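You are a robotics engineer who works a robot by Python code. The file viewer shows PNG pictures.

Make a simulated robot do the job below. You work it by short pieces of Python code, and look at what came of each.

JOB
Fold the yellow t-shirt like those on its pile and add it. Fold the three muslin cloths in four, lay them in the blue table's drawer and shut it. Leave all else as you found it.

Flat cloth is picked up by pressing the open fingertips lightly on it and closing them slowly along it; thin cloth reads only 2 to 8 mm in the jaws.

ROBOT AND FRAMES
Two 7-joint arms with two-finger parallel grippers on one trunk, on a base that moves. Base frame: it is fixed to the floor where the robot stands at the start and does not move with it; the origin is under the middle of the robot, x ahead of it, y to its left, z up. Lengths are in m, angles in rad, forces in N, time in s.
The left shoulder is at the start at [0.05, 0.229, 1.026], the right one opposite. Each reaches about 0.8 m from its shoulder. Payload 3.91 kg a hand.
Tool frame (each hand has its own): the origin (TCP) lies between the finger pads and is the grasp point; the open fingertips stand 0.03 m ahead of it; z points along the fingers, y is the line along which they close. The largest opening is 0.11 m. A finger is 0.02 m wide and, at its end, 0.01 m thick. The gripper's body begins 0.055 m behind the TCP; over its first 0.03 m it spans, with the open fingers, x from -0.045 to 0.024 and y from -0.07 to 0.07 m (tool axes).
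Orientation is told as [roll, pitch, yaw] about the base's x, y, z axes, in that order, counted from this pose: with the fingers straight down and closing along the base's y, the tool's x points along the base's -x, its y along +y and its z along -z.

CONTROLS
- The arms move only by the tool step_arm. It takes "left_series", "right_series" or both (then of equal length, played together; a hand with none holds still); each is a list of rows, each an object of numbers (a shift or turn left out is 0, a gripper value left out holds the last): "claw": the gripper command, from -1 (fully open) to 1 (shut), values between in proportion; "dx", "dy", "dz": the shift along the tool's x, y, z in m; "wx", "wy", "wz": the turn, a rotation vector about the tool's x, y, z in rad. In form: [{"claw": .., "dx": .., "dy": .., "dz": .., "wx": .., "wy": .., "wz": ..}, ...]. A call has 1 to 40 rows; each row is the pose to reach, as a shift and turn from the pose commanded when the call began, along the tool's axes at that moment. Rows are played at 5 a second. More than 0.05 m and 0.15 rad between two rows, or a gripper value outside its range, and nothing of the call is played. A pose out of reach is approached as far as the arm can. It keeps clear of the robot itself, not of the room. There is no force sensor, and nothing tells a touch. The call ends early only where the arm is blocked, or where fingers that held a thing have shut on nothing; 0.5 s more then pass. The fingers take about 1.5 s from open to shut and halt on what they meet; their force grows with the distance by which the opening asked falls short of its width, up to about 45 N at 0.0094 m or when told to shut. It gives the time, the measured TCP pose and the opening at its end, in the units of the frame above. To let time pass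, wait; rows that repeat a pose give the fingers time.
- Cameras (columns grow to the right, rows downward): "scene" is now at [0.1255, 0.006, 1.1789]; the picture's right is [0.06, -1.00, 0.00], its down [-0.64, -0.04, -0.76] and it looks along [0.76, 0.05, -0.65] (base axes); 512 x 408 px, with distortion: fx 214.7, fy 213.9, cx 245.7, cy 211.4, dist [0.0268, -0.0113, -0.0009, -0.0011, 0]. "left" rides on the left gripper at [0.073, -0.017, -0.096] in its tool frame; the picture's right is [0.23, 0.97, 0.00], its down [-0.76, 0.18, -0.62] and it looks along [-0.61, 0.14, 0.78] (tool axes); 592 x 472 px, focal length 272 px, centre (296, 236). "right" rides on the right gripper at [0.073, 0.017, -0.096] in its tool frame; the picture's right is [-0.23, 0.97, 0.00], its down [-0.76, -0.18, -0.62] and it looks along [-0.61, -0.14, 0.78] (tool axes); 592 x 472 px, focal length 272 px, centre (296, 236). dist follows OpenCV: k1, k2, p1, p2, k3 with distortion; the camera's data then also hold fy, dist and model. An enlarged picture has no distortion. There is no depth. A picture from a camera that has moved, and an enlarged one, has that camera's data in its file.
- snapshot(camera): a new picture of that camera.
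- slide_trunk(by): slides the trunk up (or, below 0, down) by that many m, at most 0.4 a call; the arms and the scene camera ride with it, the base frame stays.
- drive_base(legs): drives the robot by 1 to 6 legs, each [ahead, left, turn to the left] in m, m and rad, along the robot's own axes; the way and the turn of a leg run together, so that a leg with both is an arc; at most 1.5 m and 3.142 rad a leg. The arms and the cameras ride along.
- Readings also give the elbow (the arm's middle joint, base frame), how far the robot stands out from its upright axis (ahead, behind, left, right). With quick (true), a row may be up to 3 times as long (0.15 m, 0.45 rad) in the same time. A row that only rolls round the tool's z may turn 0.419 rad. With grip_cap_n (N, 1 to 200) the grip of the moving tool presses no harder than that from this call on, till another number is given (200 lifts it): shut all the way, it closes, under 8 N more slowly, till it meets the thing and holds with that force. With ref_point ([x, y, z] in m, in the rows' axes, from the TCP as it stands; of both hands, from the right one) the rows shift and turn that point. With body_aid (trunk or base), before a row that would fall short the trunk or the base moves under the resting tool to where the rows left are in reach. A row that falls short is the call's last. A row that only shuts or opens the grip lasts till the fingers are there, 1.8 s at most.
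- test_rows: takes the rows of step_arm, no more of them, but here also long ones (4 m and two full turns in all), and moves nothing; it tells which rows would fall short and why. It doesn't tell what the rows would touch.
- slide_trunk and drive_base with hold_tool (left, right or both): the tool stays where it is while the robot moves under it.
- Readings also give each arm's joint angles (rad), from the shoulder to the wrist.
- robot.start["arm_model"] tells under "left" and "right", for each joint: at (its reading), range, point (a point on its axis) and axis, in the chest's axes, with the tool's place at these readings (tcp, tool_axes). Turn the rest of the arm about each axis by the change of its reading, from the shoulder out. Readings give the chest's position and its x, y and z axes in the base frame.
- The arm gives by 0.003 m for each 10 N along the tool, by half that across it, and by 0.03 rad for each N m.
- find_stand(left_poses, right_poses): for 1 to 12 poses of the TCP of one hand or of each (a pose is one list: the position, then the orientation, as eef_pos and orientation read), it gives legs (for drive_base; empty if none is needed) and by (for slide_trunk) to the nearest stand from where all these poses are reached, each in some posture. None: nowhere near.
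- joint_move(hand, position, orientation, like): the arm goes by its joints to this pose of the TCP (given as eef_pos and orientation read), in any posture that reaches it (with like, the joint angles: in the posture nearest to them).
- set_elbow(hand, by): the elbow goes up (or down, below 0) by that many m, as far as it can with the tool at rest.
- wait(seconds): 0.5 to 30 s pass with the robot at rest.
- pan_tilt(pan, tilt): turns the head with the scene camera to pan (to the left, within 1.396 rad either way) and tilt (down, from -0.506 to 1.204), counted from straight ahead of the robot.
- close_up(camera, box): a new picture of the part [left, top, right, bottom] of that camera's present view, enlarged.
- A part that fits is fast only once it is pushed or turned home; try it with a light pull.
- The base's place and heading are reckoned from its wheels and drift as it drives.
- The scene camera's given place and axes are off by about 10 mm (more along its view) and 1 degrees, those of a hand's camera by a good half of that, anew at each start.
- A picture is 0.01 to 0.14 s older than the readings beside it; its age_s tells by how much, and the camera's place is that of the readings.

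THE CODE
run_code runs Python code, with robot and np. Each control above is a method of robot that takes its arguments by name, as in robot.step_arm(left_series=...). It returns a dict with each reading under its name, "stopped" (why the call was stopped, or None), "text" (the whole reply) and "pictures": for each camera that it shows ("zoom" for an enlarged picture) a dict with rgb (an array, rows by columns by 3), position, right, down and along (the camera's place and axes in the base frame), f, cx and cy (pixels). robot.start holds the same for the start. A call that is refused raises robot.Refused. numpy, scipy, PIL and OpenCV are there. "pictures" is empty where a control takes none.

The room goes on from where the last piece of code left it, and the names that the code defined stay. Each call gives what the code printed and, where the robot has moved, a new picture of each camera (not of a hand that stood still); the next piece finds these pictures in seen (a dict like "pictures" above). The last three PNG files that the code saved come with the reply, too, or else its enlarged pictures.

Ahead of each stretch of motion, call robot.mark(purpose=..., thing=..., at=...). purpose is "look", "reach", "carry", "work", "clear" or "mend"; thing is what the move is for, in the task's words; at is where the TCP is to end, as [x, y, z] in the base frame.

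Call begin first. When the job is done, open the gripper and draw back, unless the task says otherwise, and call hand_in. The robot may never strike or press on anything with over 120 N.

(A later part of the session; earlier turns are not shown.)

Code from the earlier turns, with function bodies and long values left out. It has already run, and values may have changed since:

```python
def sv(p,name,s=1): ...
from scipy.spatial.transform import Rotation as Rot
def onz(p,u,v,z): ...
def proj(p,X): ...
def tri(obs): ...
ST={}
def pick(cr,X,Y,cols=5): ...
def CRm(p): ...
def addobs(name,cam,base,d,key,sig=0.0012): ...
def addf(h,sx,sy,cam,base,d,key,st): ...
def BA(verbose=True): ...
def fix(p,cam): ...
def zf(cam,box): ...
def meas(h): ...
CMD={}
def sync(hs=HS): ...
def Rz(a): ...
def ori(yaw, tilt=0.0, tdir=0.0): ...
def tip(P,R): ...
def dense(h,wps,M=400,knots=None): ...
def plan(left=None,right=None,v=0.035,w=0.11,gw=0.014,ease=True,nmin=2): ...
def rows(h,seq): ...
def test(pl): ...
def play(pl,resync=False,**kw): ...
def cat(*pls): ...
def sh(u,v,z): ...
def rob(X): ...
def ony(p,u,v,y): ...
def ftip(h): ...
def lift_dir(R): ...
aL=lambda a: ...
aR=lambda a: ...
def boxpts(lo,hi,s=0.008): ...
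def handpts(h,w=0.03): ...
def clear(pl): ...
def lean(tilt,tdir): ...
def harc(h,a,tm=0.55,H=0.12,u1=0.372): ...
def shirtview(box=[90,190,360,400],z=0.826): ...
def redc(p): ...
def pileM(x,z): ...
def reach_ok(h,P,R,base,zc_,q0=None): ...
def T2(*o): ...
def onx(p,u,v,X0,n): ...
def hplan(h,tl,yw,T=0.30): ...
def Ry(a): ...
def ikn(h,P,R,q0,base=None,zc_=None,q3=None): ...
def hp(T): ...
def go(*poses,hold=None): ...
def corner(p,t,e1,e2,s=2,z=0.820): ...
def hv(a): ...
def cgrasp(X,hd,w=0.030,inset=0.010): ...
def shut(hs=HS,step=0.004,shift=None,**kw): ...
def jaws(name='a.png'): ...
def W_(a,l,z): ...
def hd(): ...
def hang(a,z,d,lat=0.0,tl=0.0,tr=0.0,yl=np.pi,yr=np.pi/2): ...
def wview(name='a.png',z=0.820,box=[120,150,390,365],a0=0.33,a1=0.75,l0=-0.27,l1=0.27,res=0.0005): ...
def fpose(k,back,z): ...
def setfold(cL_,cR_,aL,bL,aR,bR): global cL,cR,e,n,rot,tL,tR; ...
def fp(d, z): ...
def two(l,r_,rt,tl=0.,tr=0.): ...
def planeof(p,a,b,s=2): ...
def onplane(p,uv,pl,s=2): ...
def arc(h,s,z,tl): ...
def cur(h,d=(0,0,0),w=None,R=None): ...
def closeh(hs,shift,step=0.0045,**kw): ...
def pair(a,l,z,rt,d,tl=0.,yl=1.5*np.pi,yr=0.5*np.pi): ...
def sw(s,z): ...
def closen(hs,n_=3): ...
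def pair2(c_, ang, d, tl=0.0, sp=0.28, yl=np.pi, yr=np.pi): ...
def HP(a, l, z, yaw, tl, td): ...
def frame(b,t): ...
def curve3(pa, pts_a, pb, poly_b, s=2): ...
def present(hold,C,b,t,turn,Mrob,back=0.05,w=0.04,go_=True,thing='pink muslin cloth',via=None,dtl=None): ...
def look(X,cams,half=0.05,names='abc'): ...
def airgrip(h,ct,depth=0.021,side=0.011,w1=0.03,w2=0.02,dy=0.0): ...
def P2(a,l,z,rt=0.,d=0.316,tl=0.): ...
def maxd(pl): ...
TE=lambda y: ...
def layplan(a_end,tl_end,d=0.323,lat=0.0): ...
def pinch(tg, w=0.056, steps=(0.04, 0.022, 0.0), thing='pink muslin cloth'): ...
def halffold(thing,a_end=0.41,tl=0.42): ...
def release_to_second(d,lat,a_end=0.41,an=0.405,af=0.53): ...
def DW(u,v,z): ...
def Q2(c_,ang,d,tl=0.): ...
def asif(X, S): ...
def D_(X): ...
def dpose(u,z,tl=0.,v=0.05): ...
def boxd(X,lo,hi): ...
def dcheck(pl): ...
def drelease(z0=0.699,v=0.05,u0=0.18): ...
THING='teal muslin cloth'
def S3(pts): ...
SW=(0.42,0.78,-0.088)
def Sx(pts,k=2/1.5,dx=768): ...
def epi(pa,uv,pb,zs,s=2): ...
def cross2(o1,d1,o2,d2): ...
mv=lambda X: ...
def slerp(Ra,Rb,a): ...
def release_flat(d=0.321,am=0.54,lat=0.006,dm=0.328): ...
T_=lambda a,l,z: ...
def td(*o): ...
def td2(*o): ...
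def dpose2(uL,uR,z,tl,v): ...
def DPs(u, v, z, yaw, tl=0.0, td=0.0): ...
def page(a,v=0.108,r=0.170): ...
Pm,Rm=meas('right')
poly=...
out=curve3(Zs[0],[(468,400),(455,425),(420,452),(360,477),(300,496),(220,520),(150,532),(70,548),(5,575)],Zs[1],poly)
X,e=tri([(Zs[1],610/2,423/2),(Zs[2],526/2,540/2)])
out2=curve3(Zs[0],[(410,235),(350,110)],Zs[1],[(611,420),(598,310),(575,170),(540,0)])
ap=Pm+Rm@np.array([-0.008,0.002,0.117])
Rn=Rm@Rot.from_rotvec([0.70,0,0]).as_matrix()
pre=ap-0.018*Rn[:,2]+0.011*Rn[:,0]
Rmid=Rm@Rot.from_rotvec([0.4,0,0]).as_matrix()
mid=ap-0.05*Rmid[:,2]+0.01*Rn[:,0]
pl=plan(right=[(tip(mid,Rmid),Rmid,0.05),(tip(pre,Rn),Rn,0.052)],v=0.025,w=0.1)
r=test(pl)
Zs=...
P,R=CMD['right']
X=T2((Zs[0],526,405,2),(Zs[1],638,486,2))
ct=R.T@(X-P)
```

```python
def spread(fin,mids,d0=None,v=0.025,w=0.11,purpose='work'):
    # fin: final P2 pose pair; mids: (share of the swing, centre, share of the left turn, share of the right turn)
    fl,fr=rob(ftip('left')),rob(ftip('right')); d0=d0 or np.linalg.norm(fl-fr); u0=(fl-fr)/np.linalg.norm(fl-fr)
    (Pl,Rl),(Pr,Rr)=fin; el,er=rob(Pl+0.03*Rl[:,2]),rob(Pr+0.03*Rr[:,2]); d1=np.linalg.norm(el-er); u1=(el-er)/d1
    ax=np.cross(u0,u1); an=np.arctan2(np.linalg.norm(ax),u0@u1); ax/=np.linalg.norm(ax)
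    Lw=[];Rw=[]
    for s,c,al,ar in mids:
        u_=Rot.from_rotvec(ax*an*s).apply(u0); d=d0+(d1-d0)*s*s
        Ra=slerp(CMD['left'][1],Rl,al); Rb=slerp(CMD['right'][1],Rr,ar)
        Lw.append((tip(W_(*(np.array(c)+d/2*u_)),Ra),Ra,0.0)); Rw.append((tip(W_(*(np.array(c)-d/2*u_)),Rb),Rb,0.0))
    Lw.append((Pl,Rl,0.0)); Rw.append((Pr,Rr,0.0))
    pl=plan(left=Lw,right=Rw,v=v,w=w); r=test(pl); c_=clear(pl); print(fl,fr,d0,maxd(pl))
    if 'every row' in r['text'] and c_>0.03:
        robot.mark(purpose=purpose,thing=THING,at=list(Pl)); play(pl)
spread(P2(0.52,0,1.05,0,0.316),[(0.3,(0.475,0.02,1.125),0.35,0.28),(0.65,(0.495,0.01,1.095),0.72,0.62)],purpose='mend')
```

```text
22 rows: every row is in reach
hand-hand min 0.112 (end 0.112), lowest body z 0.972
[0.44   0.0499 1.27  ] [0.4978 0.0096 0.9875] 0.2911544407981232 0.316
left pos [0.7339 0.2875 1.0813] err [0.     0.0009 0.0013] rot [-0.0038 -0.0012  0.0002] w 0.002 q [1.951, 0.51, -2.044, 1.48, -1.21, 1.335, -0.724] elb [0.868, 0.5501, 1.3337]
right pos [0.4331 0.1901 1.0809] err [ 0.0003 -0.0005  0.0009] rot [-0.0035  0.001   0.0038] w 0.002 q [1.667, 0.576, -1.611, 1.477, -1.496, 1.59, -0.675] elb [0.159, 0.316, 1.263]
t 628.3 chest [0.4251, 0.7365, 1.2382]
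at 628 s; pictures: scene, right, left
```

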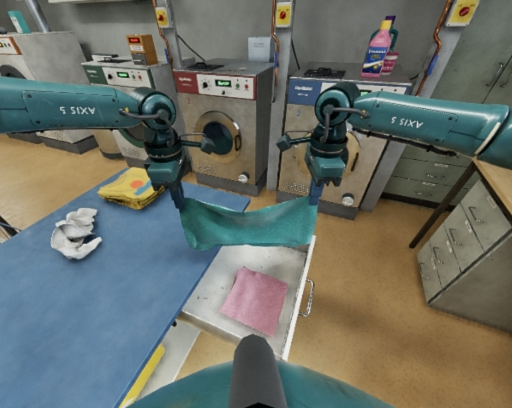

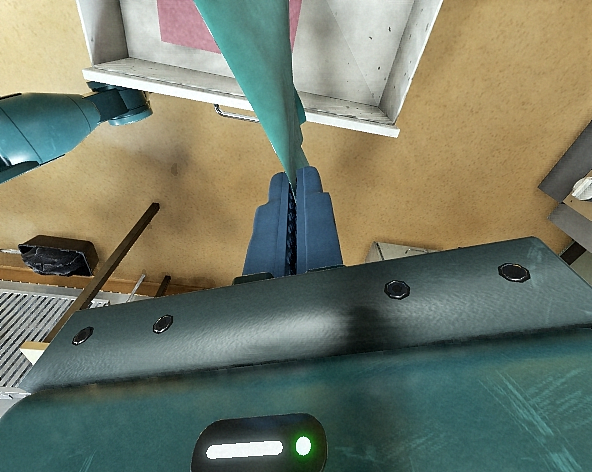

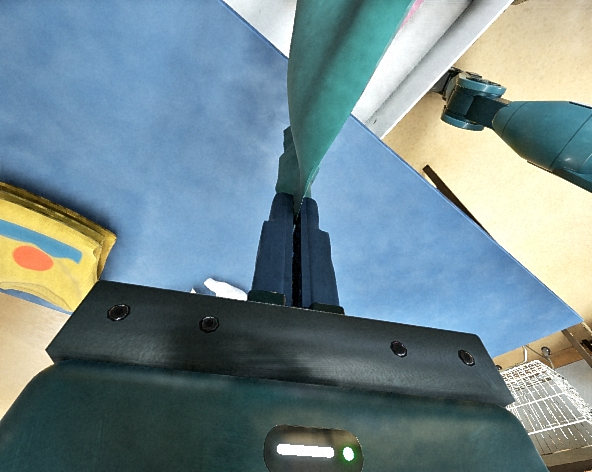

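```python
Za=zf('scene',[165,165,340,285]); sv(Za,'a.png',2)
Zb=zf('left',[200,0,440,220]); Zc=zf('right',[170,0,410,200]); sv(Zb,'b.png',2); sv(Zc,'c.png',2)
```

```text
at 629 s; pictures: a.png, b.png, c.png
```

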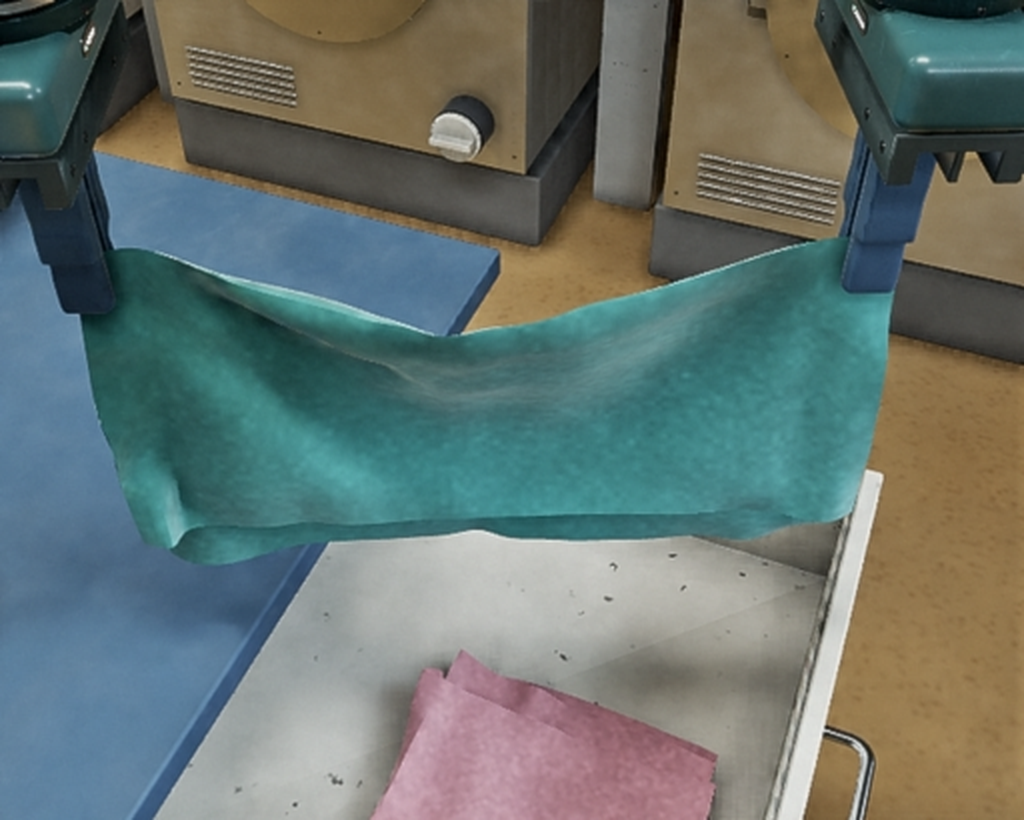

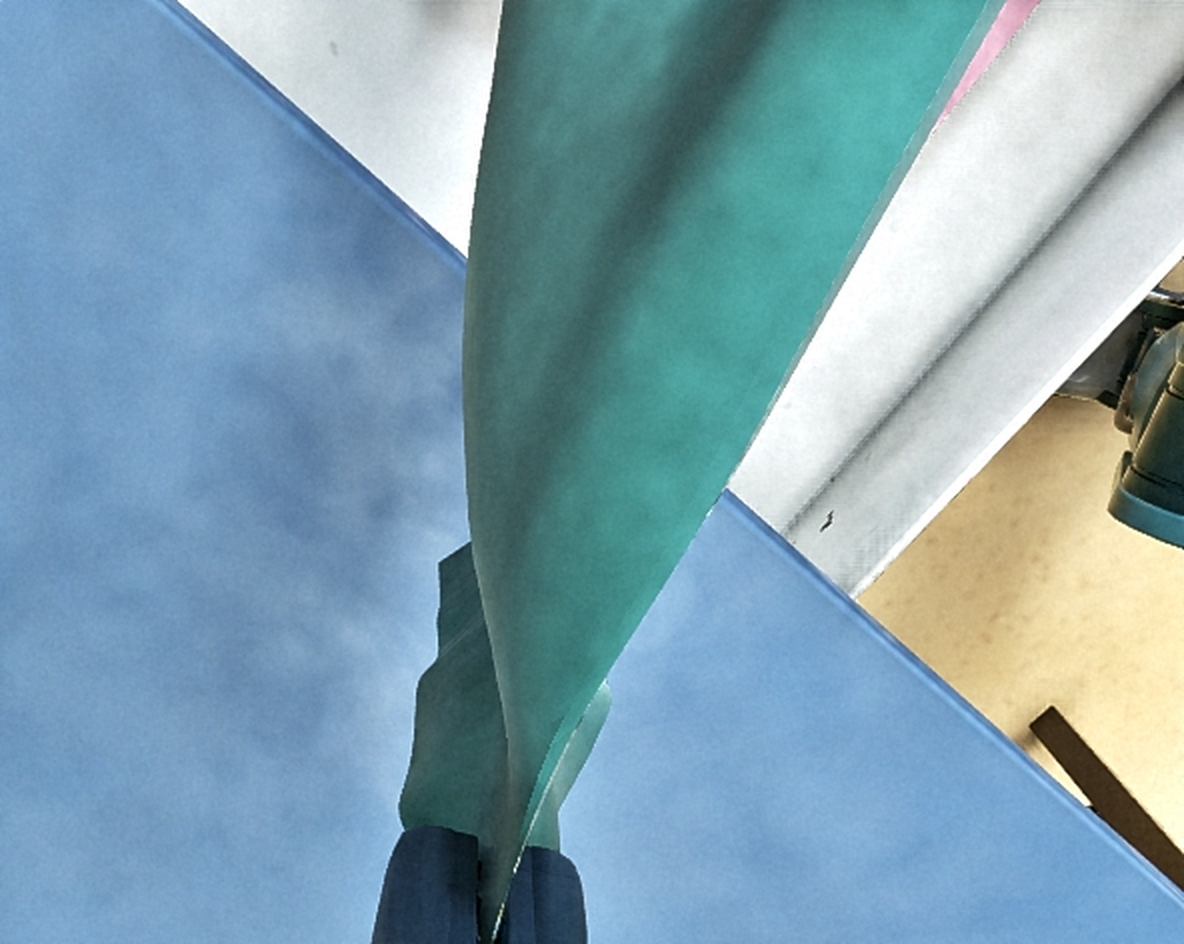

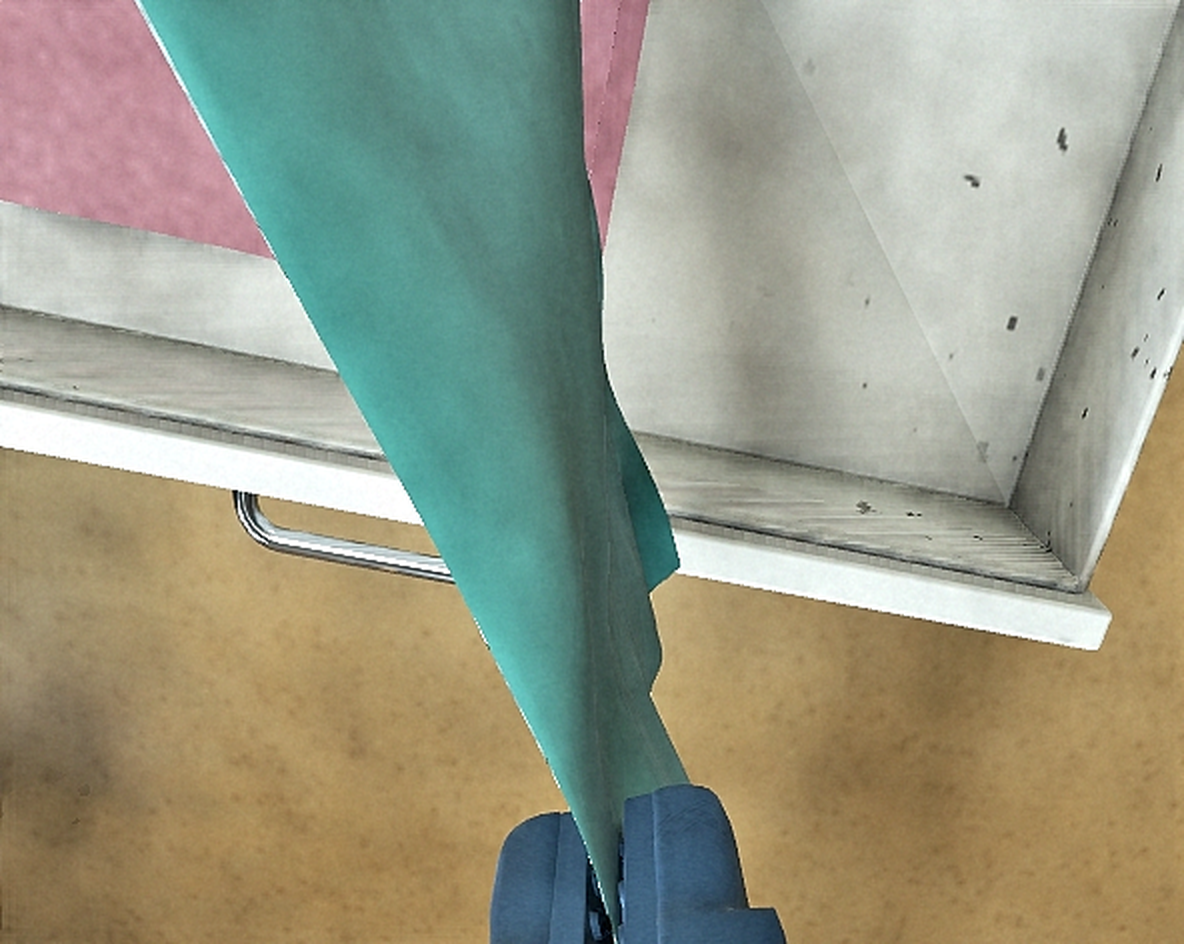

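```python
robot.mark(purpose='mend',thing=THING,at=[0.82,0.93,0.86])
go(SW)
def halflay(d=0.328,lat=0.0,a_end=0.41,tl=0.42,a1=0.61):
    wp=[P2(a1,lat,1.012,0,d,0.08),P2(a1-0.025,lat,0.975,0,d,0.15),P2(a1-0.075,lat,0.94,0,d,0.25),P2(a1-0.145,lat,0.875,0,d,tl-0.06),P2(a_end+0.025,lat,0.842,0,d,tl),P2(a_end,lat,0.833,0,d,tl)]
    pl=plan(left=[w[0] for w in wp],right=[w[1] for w in wp],v=0.022); r=test(pl)
    if 'every row' in r['text']: play(pl)
d_,l_=0.328,0.0
halflay(d_,l_)
```

```text
None [0.4189, 0.7812, -0.081] t 632.3
19 rows: every row is in reach
left pos [0.8283 0.9133 0.8607] err [-0.0003  0.0008  0.0003] rot [-0.0031 -0.0008 -0.0008] w 0.002 q [1.454, 0.693, -2.194, 2.073, -2.525, 1.065, 0.216] elb [0.7461, 1.1729, 1.1969]
right pos [0.8021 0.5852 0.8606] err [ 0.     -0.0004  0.0002] rot [ 0.0019 -0.0012 -0.0012] w 0.002 q [1.229, 0.796, -1.923, 2.077, -2.559, 1.171, 0.038] elb [0.6481, 0.326, 1.1539]
t 636.7 chest [0.4186, 0.7828, 1.2377]
at 637 s; pictures: scene, right, left
```

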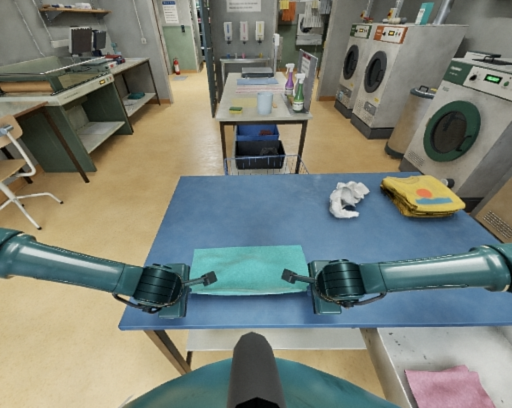

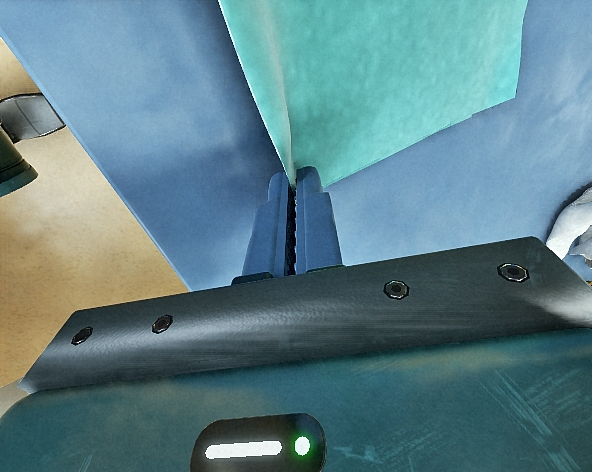

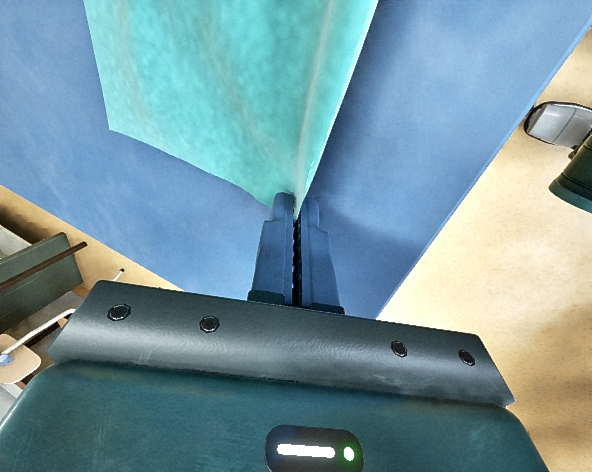

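```python
Z=wview(box=[150,215,355,345],a0=0.33,a1=0.66)
Zb=zf('left',[60,40,300,230]); Zc=zf('right',[300,20,540,210]); sv(np.hstack([Zb['rgb'],Zc['rgb']]),'c.png',1.5)
```

```text
at 637 s; pictures: b.png, a.png, c.png
```

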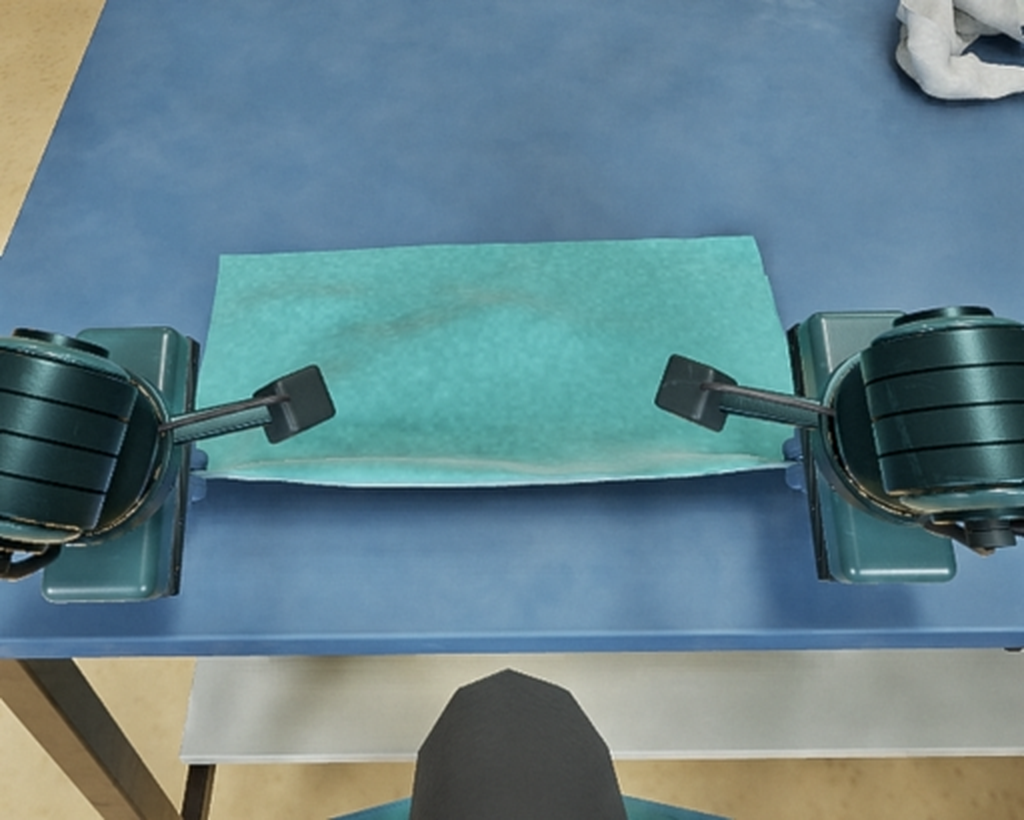

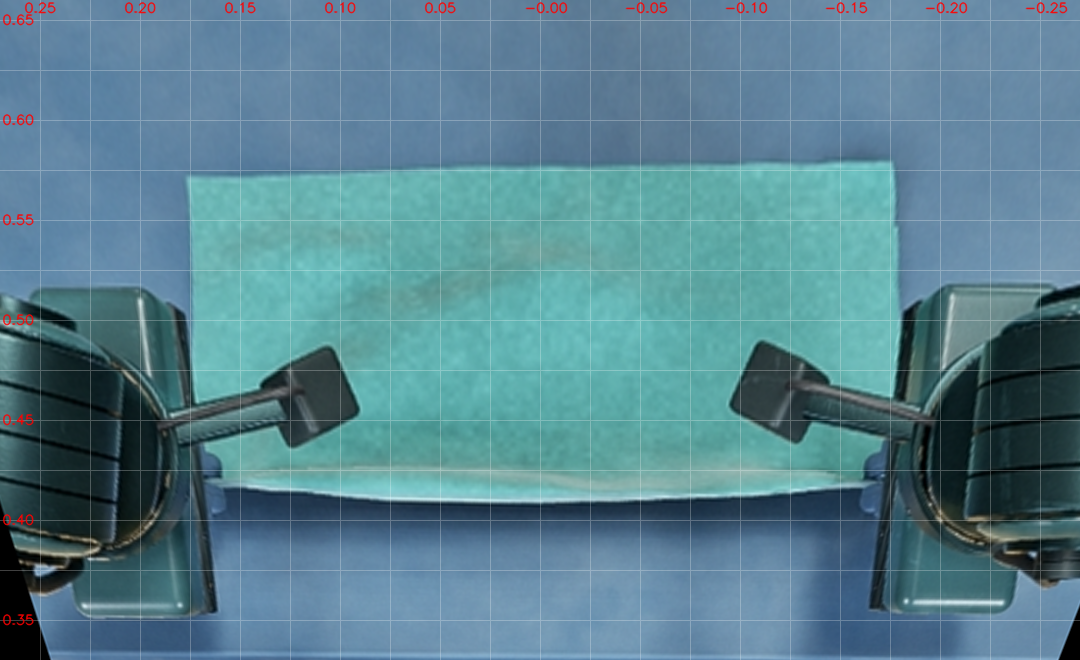

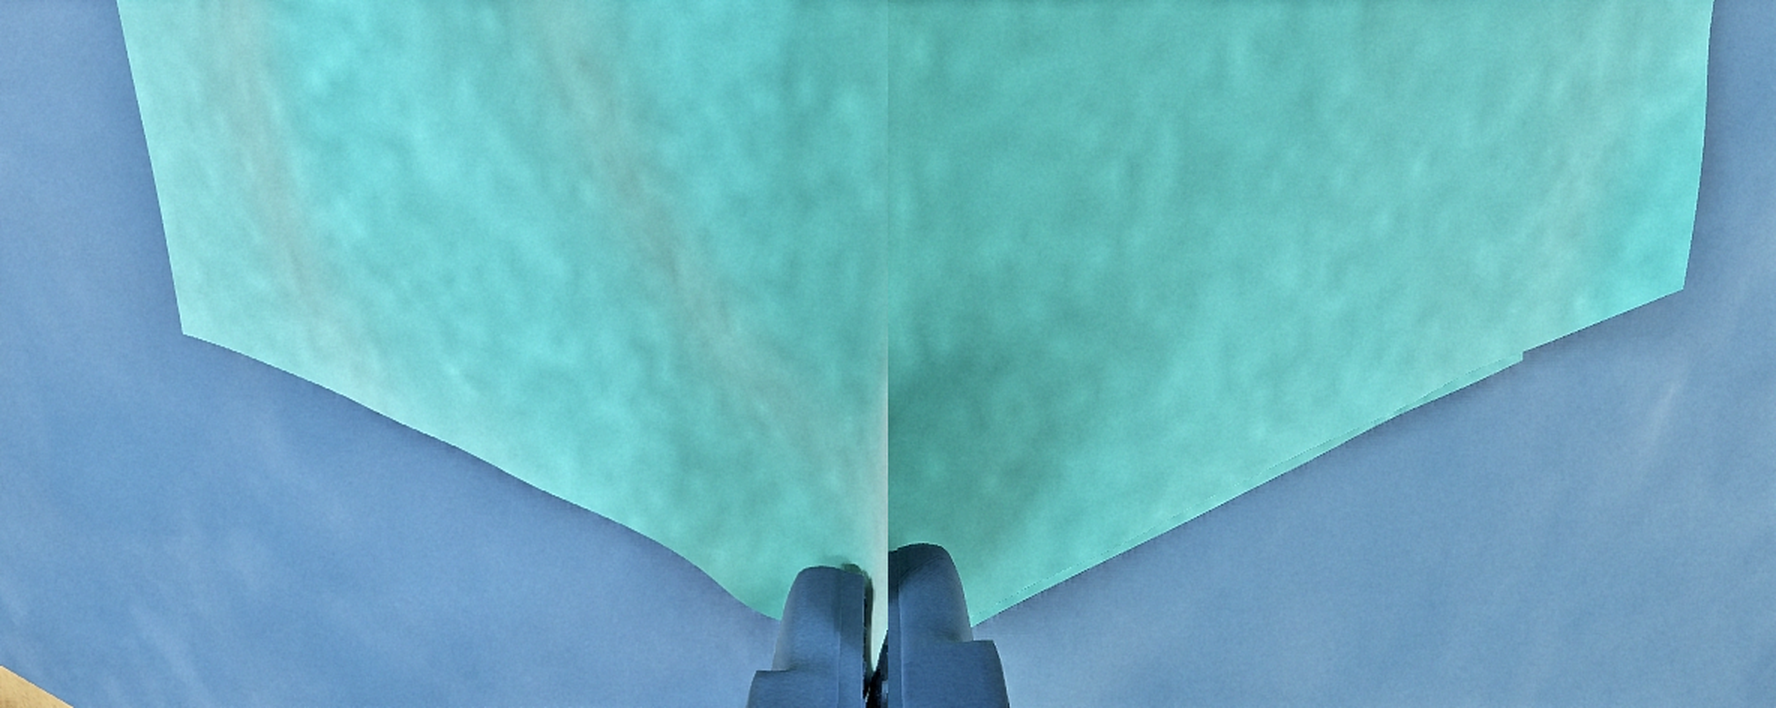

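```python
pl,ok,at_=release_to_second(d_,0.0,an=0.408,af=0.527)
if ok:
    robot.mark(purpose='reach',thing=THING,at=list(at_)); play(pl)
```

```text
20 rows: every row is in reach
hand-hand min 0.026 (end 0.044), lowest body z 0.883
left pos [0.8149 0.749  0.9049] err [-0.0007 -0.0001 -0.0001] rot [ 0.0023  0.0038 -0.001 ] w 0.057 q [1.595, 0.155, -2.065, 1.655, -1.585, 1.082, -1.648] elb [0.7971, 1.0129, 1.2368]
right pos [0.9495 0.7386 0.9048] err [ 0.0003  0.0003 -0.0002] rot [ 0.0029 -0.0012 -0.0006] w 0.0568 q [1.3, 0.079, -1.607, 1.019, -1.772, 1.379, 0.969] elb [0.7478, 0.523, 1.155]
t 641.3 chest [0.4186, 0.7827, 1.2387]
at 641 s; pictures: scene, right, left
```

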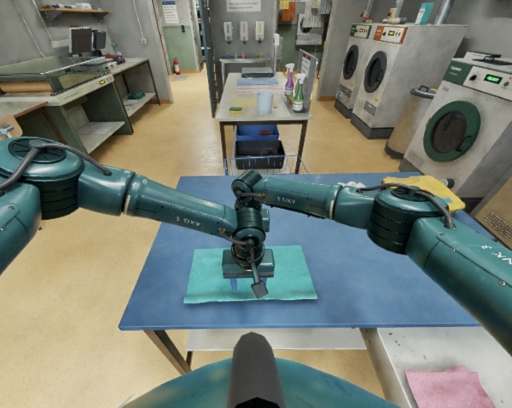

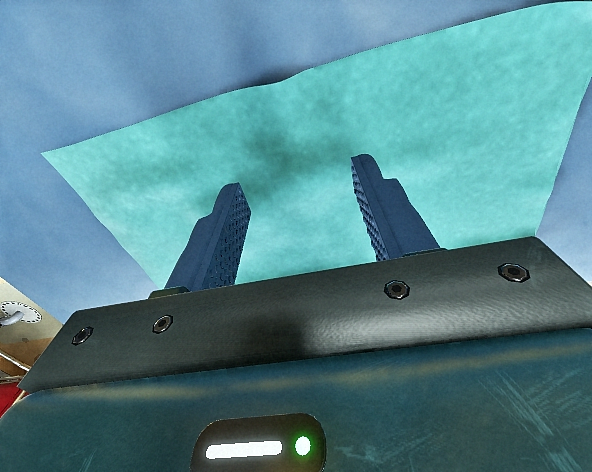

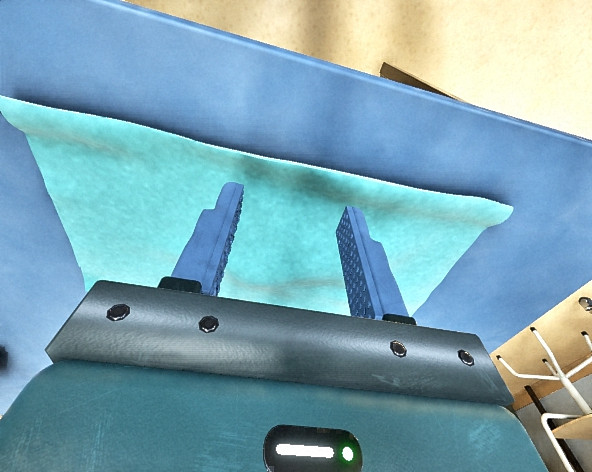

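```python
Z=wview(box=[150,215,355,345],a0=0.33,a1=0.66)
Zl=fix(robot.snapshot(camera='left')['pictures']['left'],'left'); Zr=fix(robot.snapshot(camera='right')['pictures']['right'],'right')
sv(np.hstack([Zl['rgb'],Zr['rgb']]),'c.png',1.5)
```

```text
at 641 s; pictures: b.png, a.png, c.png
```

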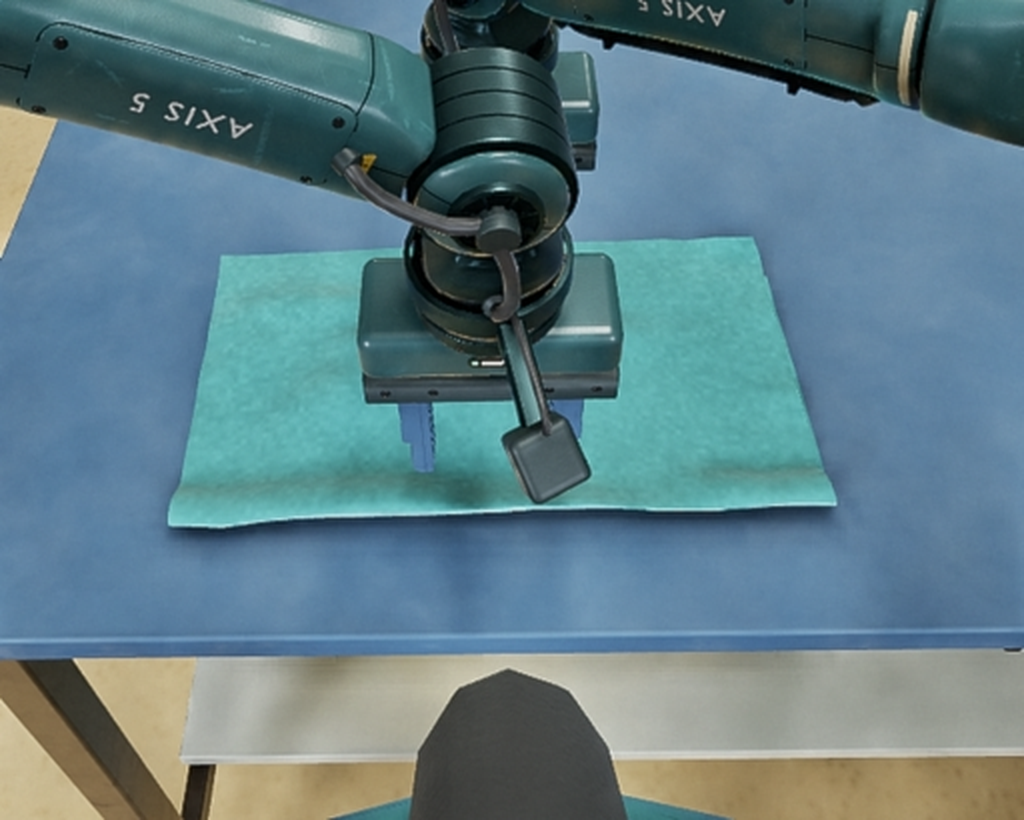

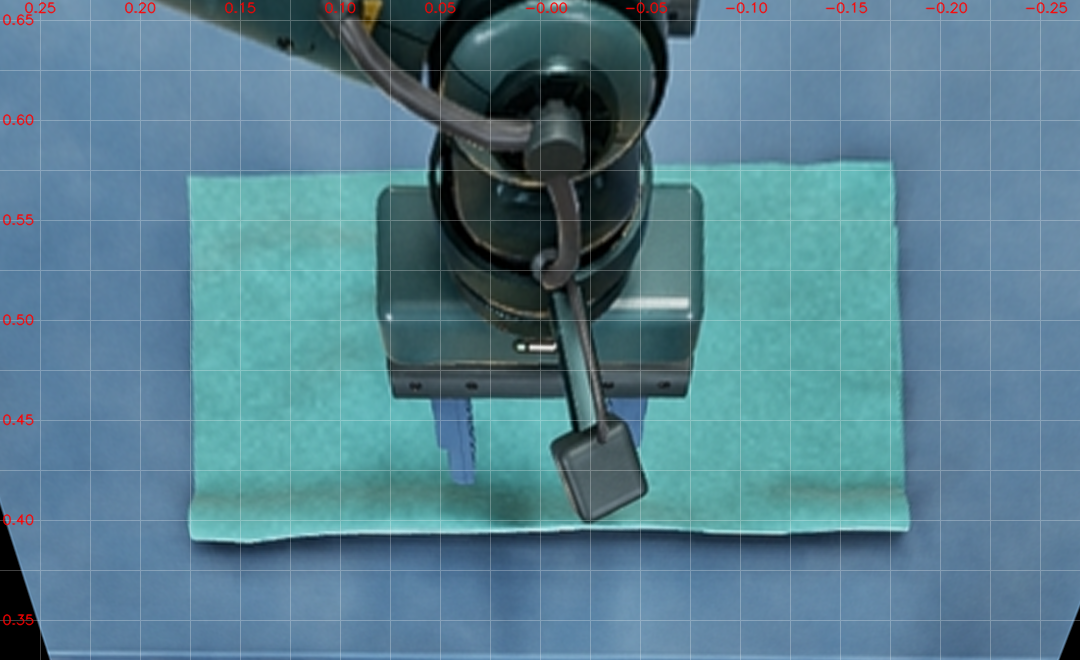

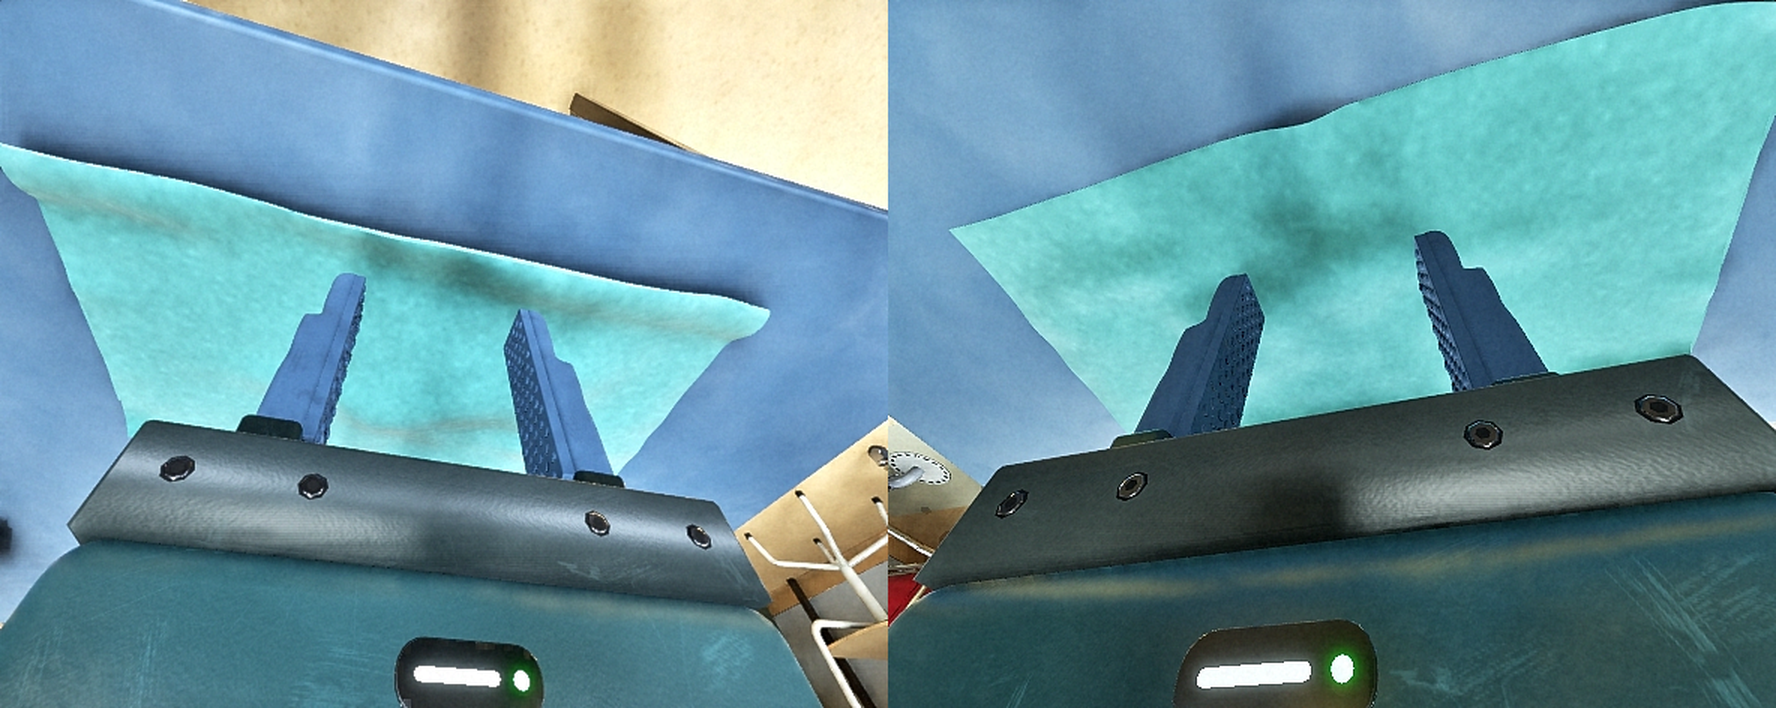

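```python
for u,v in [(0,96),(245,152),(296,163),(345,174),(512,208)]: print('L',rob(onz(Zl,u,v,0.827)))
for u,v in [(41,153),(240,89),(280,82),(355,55),(570,1)]: print('R',rob(onz(Zr,u,v,0.822)))
zr=zf('right',[215,40,355,152]); sv(zr,'b.png',2)
```

```text
L [ 0.3894 -0.1823  0.827 ]
L [ 0.3896 -0.0355  0.827 ]
L [ 0.3892 -0.0001  0.827 ]
L [0.3891 0.0359 0.827 ]
L [0.3859 0.1721 0.827 ]
R [0.5717 0.1742 0.822 ]
R [0.5767 0.0267 0.822 ]
R [0.5747 0.0025 0.822 ]
R [ 0.5777 -0.0417  0.822 ]
R [ 0.5751 -0.1493  0.822 ]
at 641 s; pictures: b.png
```

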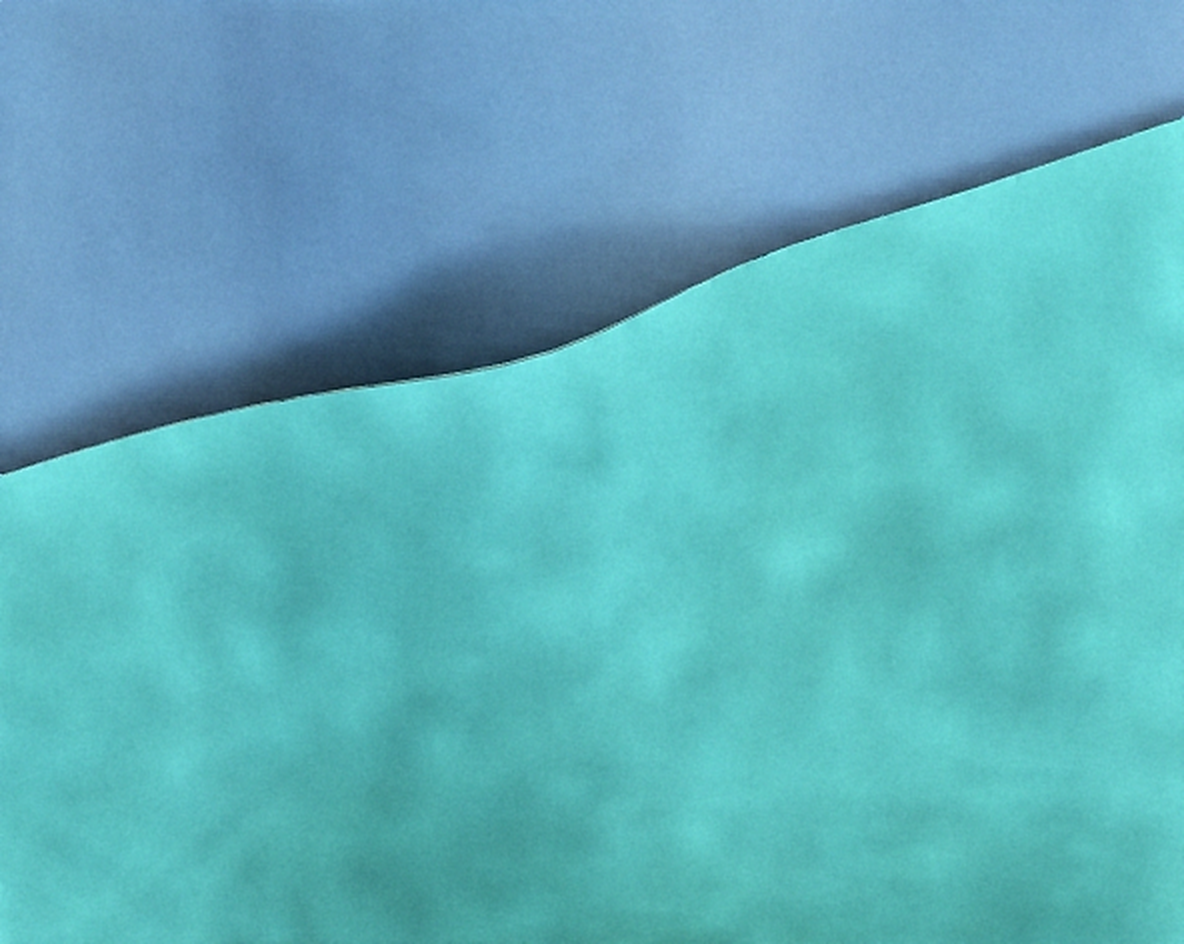

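```python
rt=0.016
pinch({'left':(W_(0.402,0.0035,0.8192),ori(hd()+rt)),'right':(W_(0.528,0.0055,0.8182),ori(hd()-np.pi+rt))},thing=THING)
Z=zf('scene',[175,235,325,325]); sv(Z,'c.png',2)
```

```text
6 rows: every row is in reach
hand-hand min 0.036 (end 0.036), lowest body z 0.903
left pos [0.8199 0.7526 0.8504] err [0.     0.0004 0.0012] rot [ 0.0019 -0.0021  0.002 ] w 0.054 q [1.484, 0.126, -2.121, 1.546, -1.66, 1.012, -1.655] elb [0.7949, 1.0049, 1.2009]
right pos [0.9459 0.7443 0.8492] err [0.0003 0.0003 0.001 ] rot [-0.0001 -0.001   0.0004] w 0.054 q [1.21, 0.016, -1.646, 0.888, -1.81, 1.285, 0.909] elb [0.7412, 0.5429, 1.128]
t 643.5 chest [0.4182, 0.7827, 1.2387]
left pos [0.8197 0.7523 0.8505] err [-0.0002  0.0001  0.0013] rot [-0.0001 -0.002  -0.005 ] w 0.0077 q [1.484, 0.126, -2.121, 1.548, -1.66, 1.011, -1.66] elb [0.7949, 1.0049, 1.2009]
right pos [0.9457 0.7443 0.8502] err [0.0001 0.0003 0.002 ] rot [-0.0024 -0.0069  0.0014] w 0.0088 q [1.213, 0.017, -1.648, 0.899, -1.813, 1.285, 0.915] elb [0.7409, 0.5421, 1.128]
t 650.0 chest [0.4181, 0.7827, 1.2387]
at 650 s; pictures: scene, right, left, a.png, c.png
```

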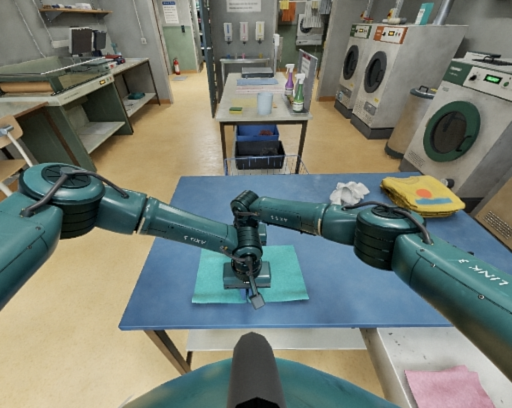

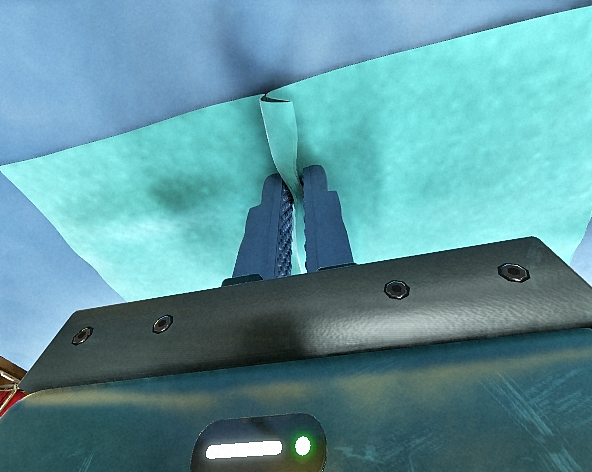

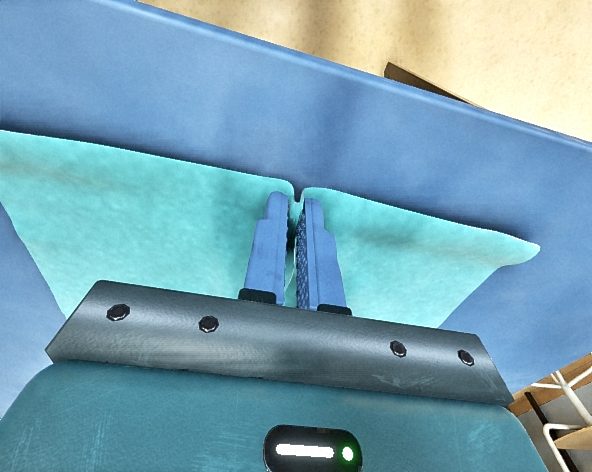

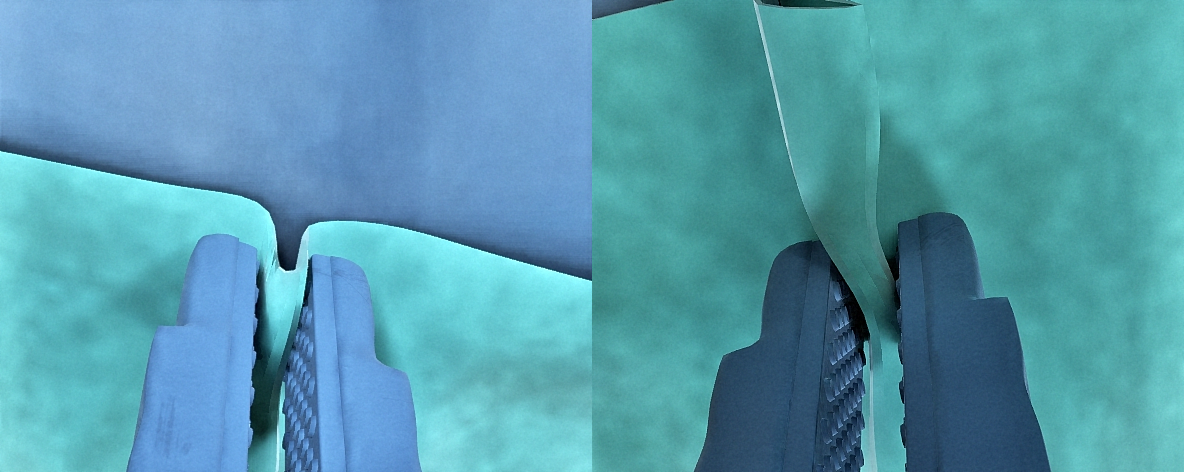

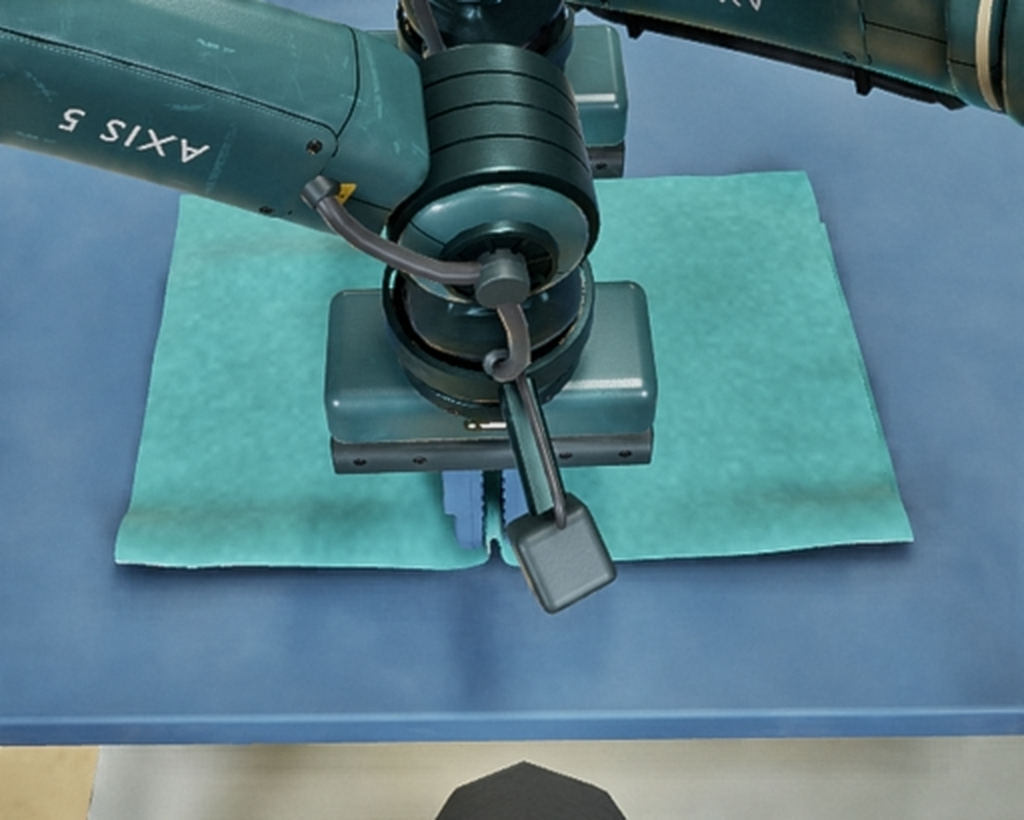

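```python
R=CMD['right'][1]
robot.mark(purpose='work',thing=THING,at=list(T_(0.538,0.0055,0.8212)))
play({'right':[(T_(0.528,0.0055,0.8212),R,0.0)]+[(T_(0.528+0.0021*i,0.0055,0.8212),R,0.0) for i in range(1,5)]},grip_cap_n=2)
print(ST['left_gripper_width'])
zr=zf('right',[205,80,385,224]); sv(zr,'a.png',2)
```

```text
right pos [0.9516 0.7446 0.8516] err [-0.0024  0.0012  0.0004] rot [-0.0017  0.0041  0.0034] w 0.008 q [1.215, -0.007, -1.639, 0.84, -1.798, 1.293, 0.874] elb [0.741, 0.55, 1.1288]
t 651.5 chest [0.4183, 0.7826, 1.2387]
0.0077
at 651 s; pictures: scene, right, a.png
```

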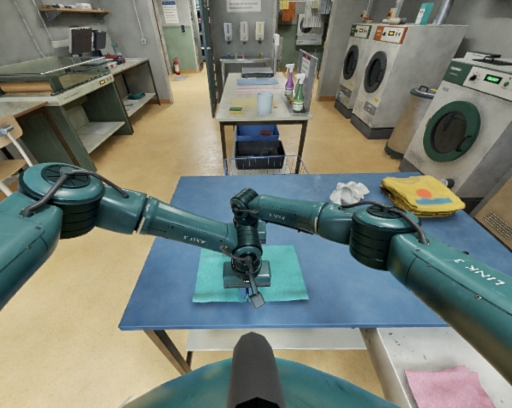

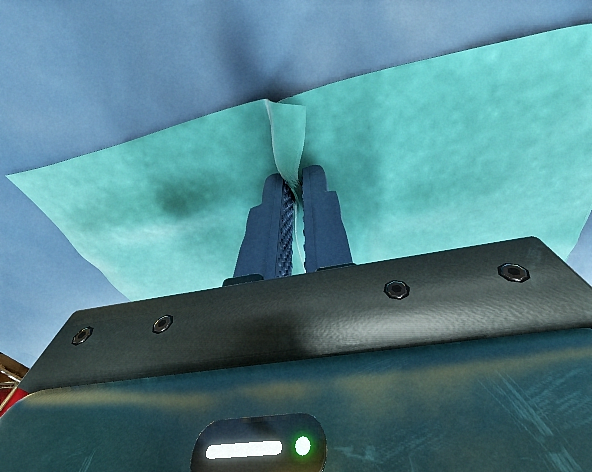

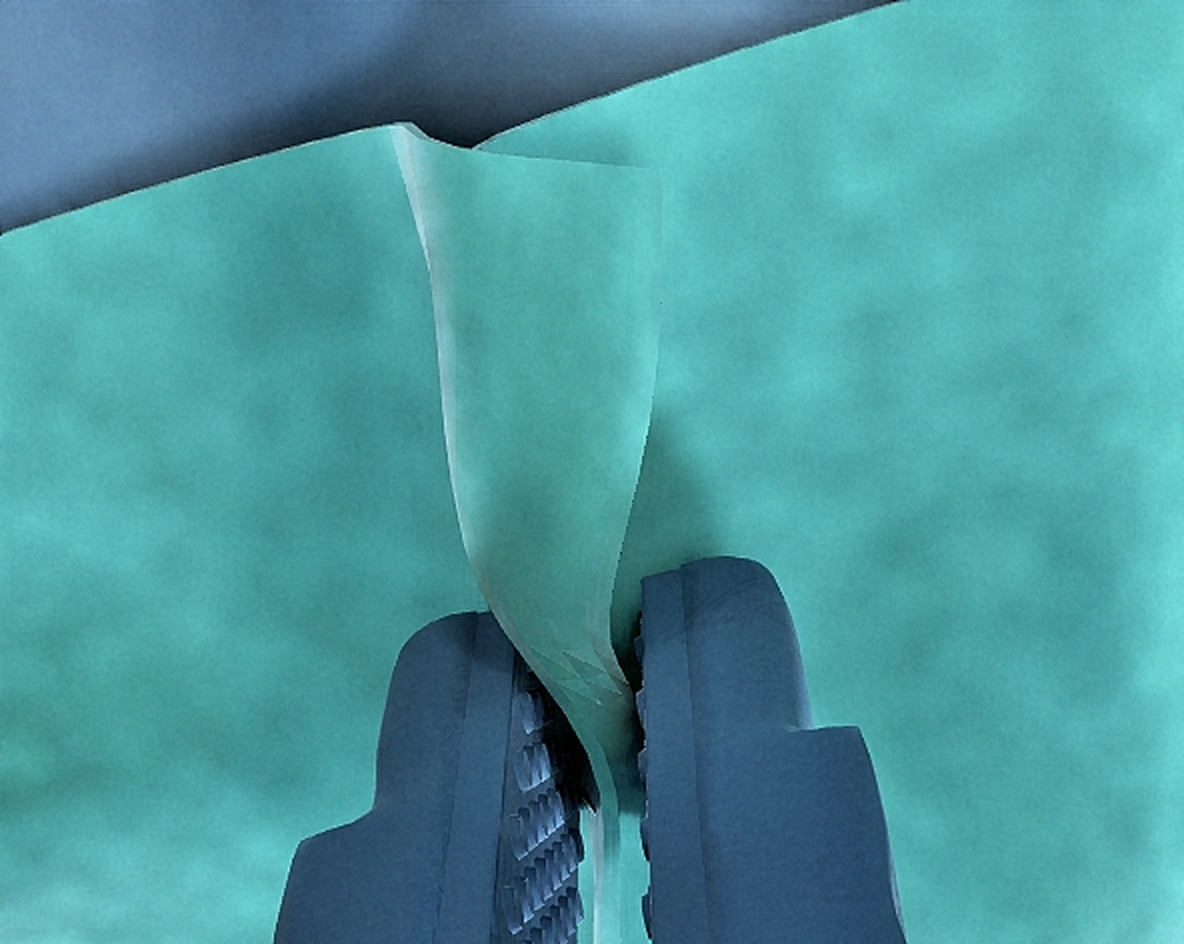

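```python
R=CMD['right'][1]
robot.mark(purpose='mend',thing=THING,at=list(T_(0.520,0.0055,0.8205)))
play({'right':[(T_(0.532,0.0055,0.8212),R,0.015),(T_(0.529,0.0055,0.822),R,0.015),(T_(0.524,0.0055,0.8225),R,0.015),(T_(0.520,0.0055,0.822),R,0.015),(T_(0.520,0.0055,0.8205),R,0.015)]},grip_cap_n=200)
P,R=CMD['right']
play({'right':[(P,R,0.0)]},grip_cap_n=2)
zr=zf('right',[205,70,385,214]); sv(zr,'a.png',2)
```

```text
right pos [0.938  0.7445 0.8507] err [ 0.0004 -0.0002  0.0002] rot [-0.0023 -0.0049  0.0034] w 0.015 q [1.213, 0.042, -1.655, 0.956, -1.822, 1.288, 0.949] elb [0.7409, 0.5351, 1.1281]
t 652.9 chest [0.4185, 0.7827, 1.2387]
right pos [0.9379 0.7446 0.8509] err [ 0.0003 -0.0001  0.0004] rot [-0.002   0.0001  0.0044] w 0.012 q [1.213, 0.04, -1.653, 0.951, -1.817, 1.292, 0.944] elb [0.7411, 0.5361, 1.128]
t 653.7 chest [0.4185, 0.7827, 1.2387]
at 654 s; pictures: scene, right, a.png
```

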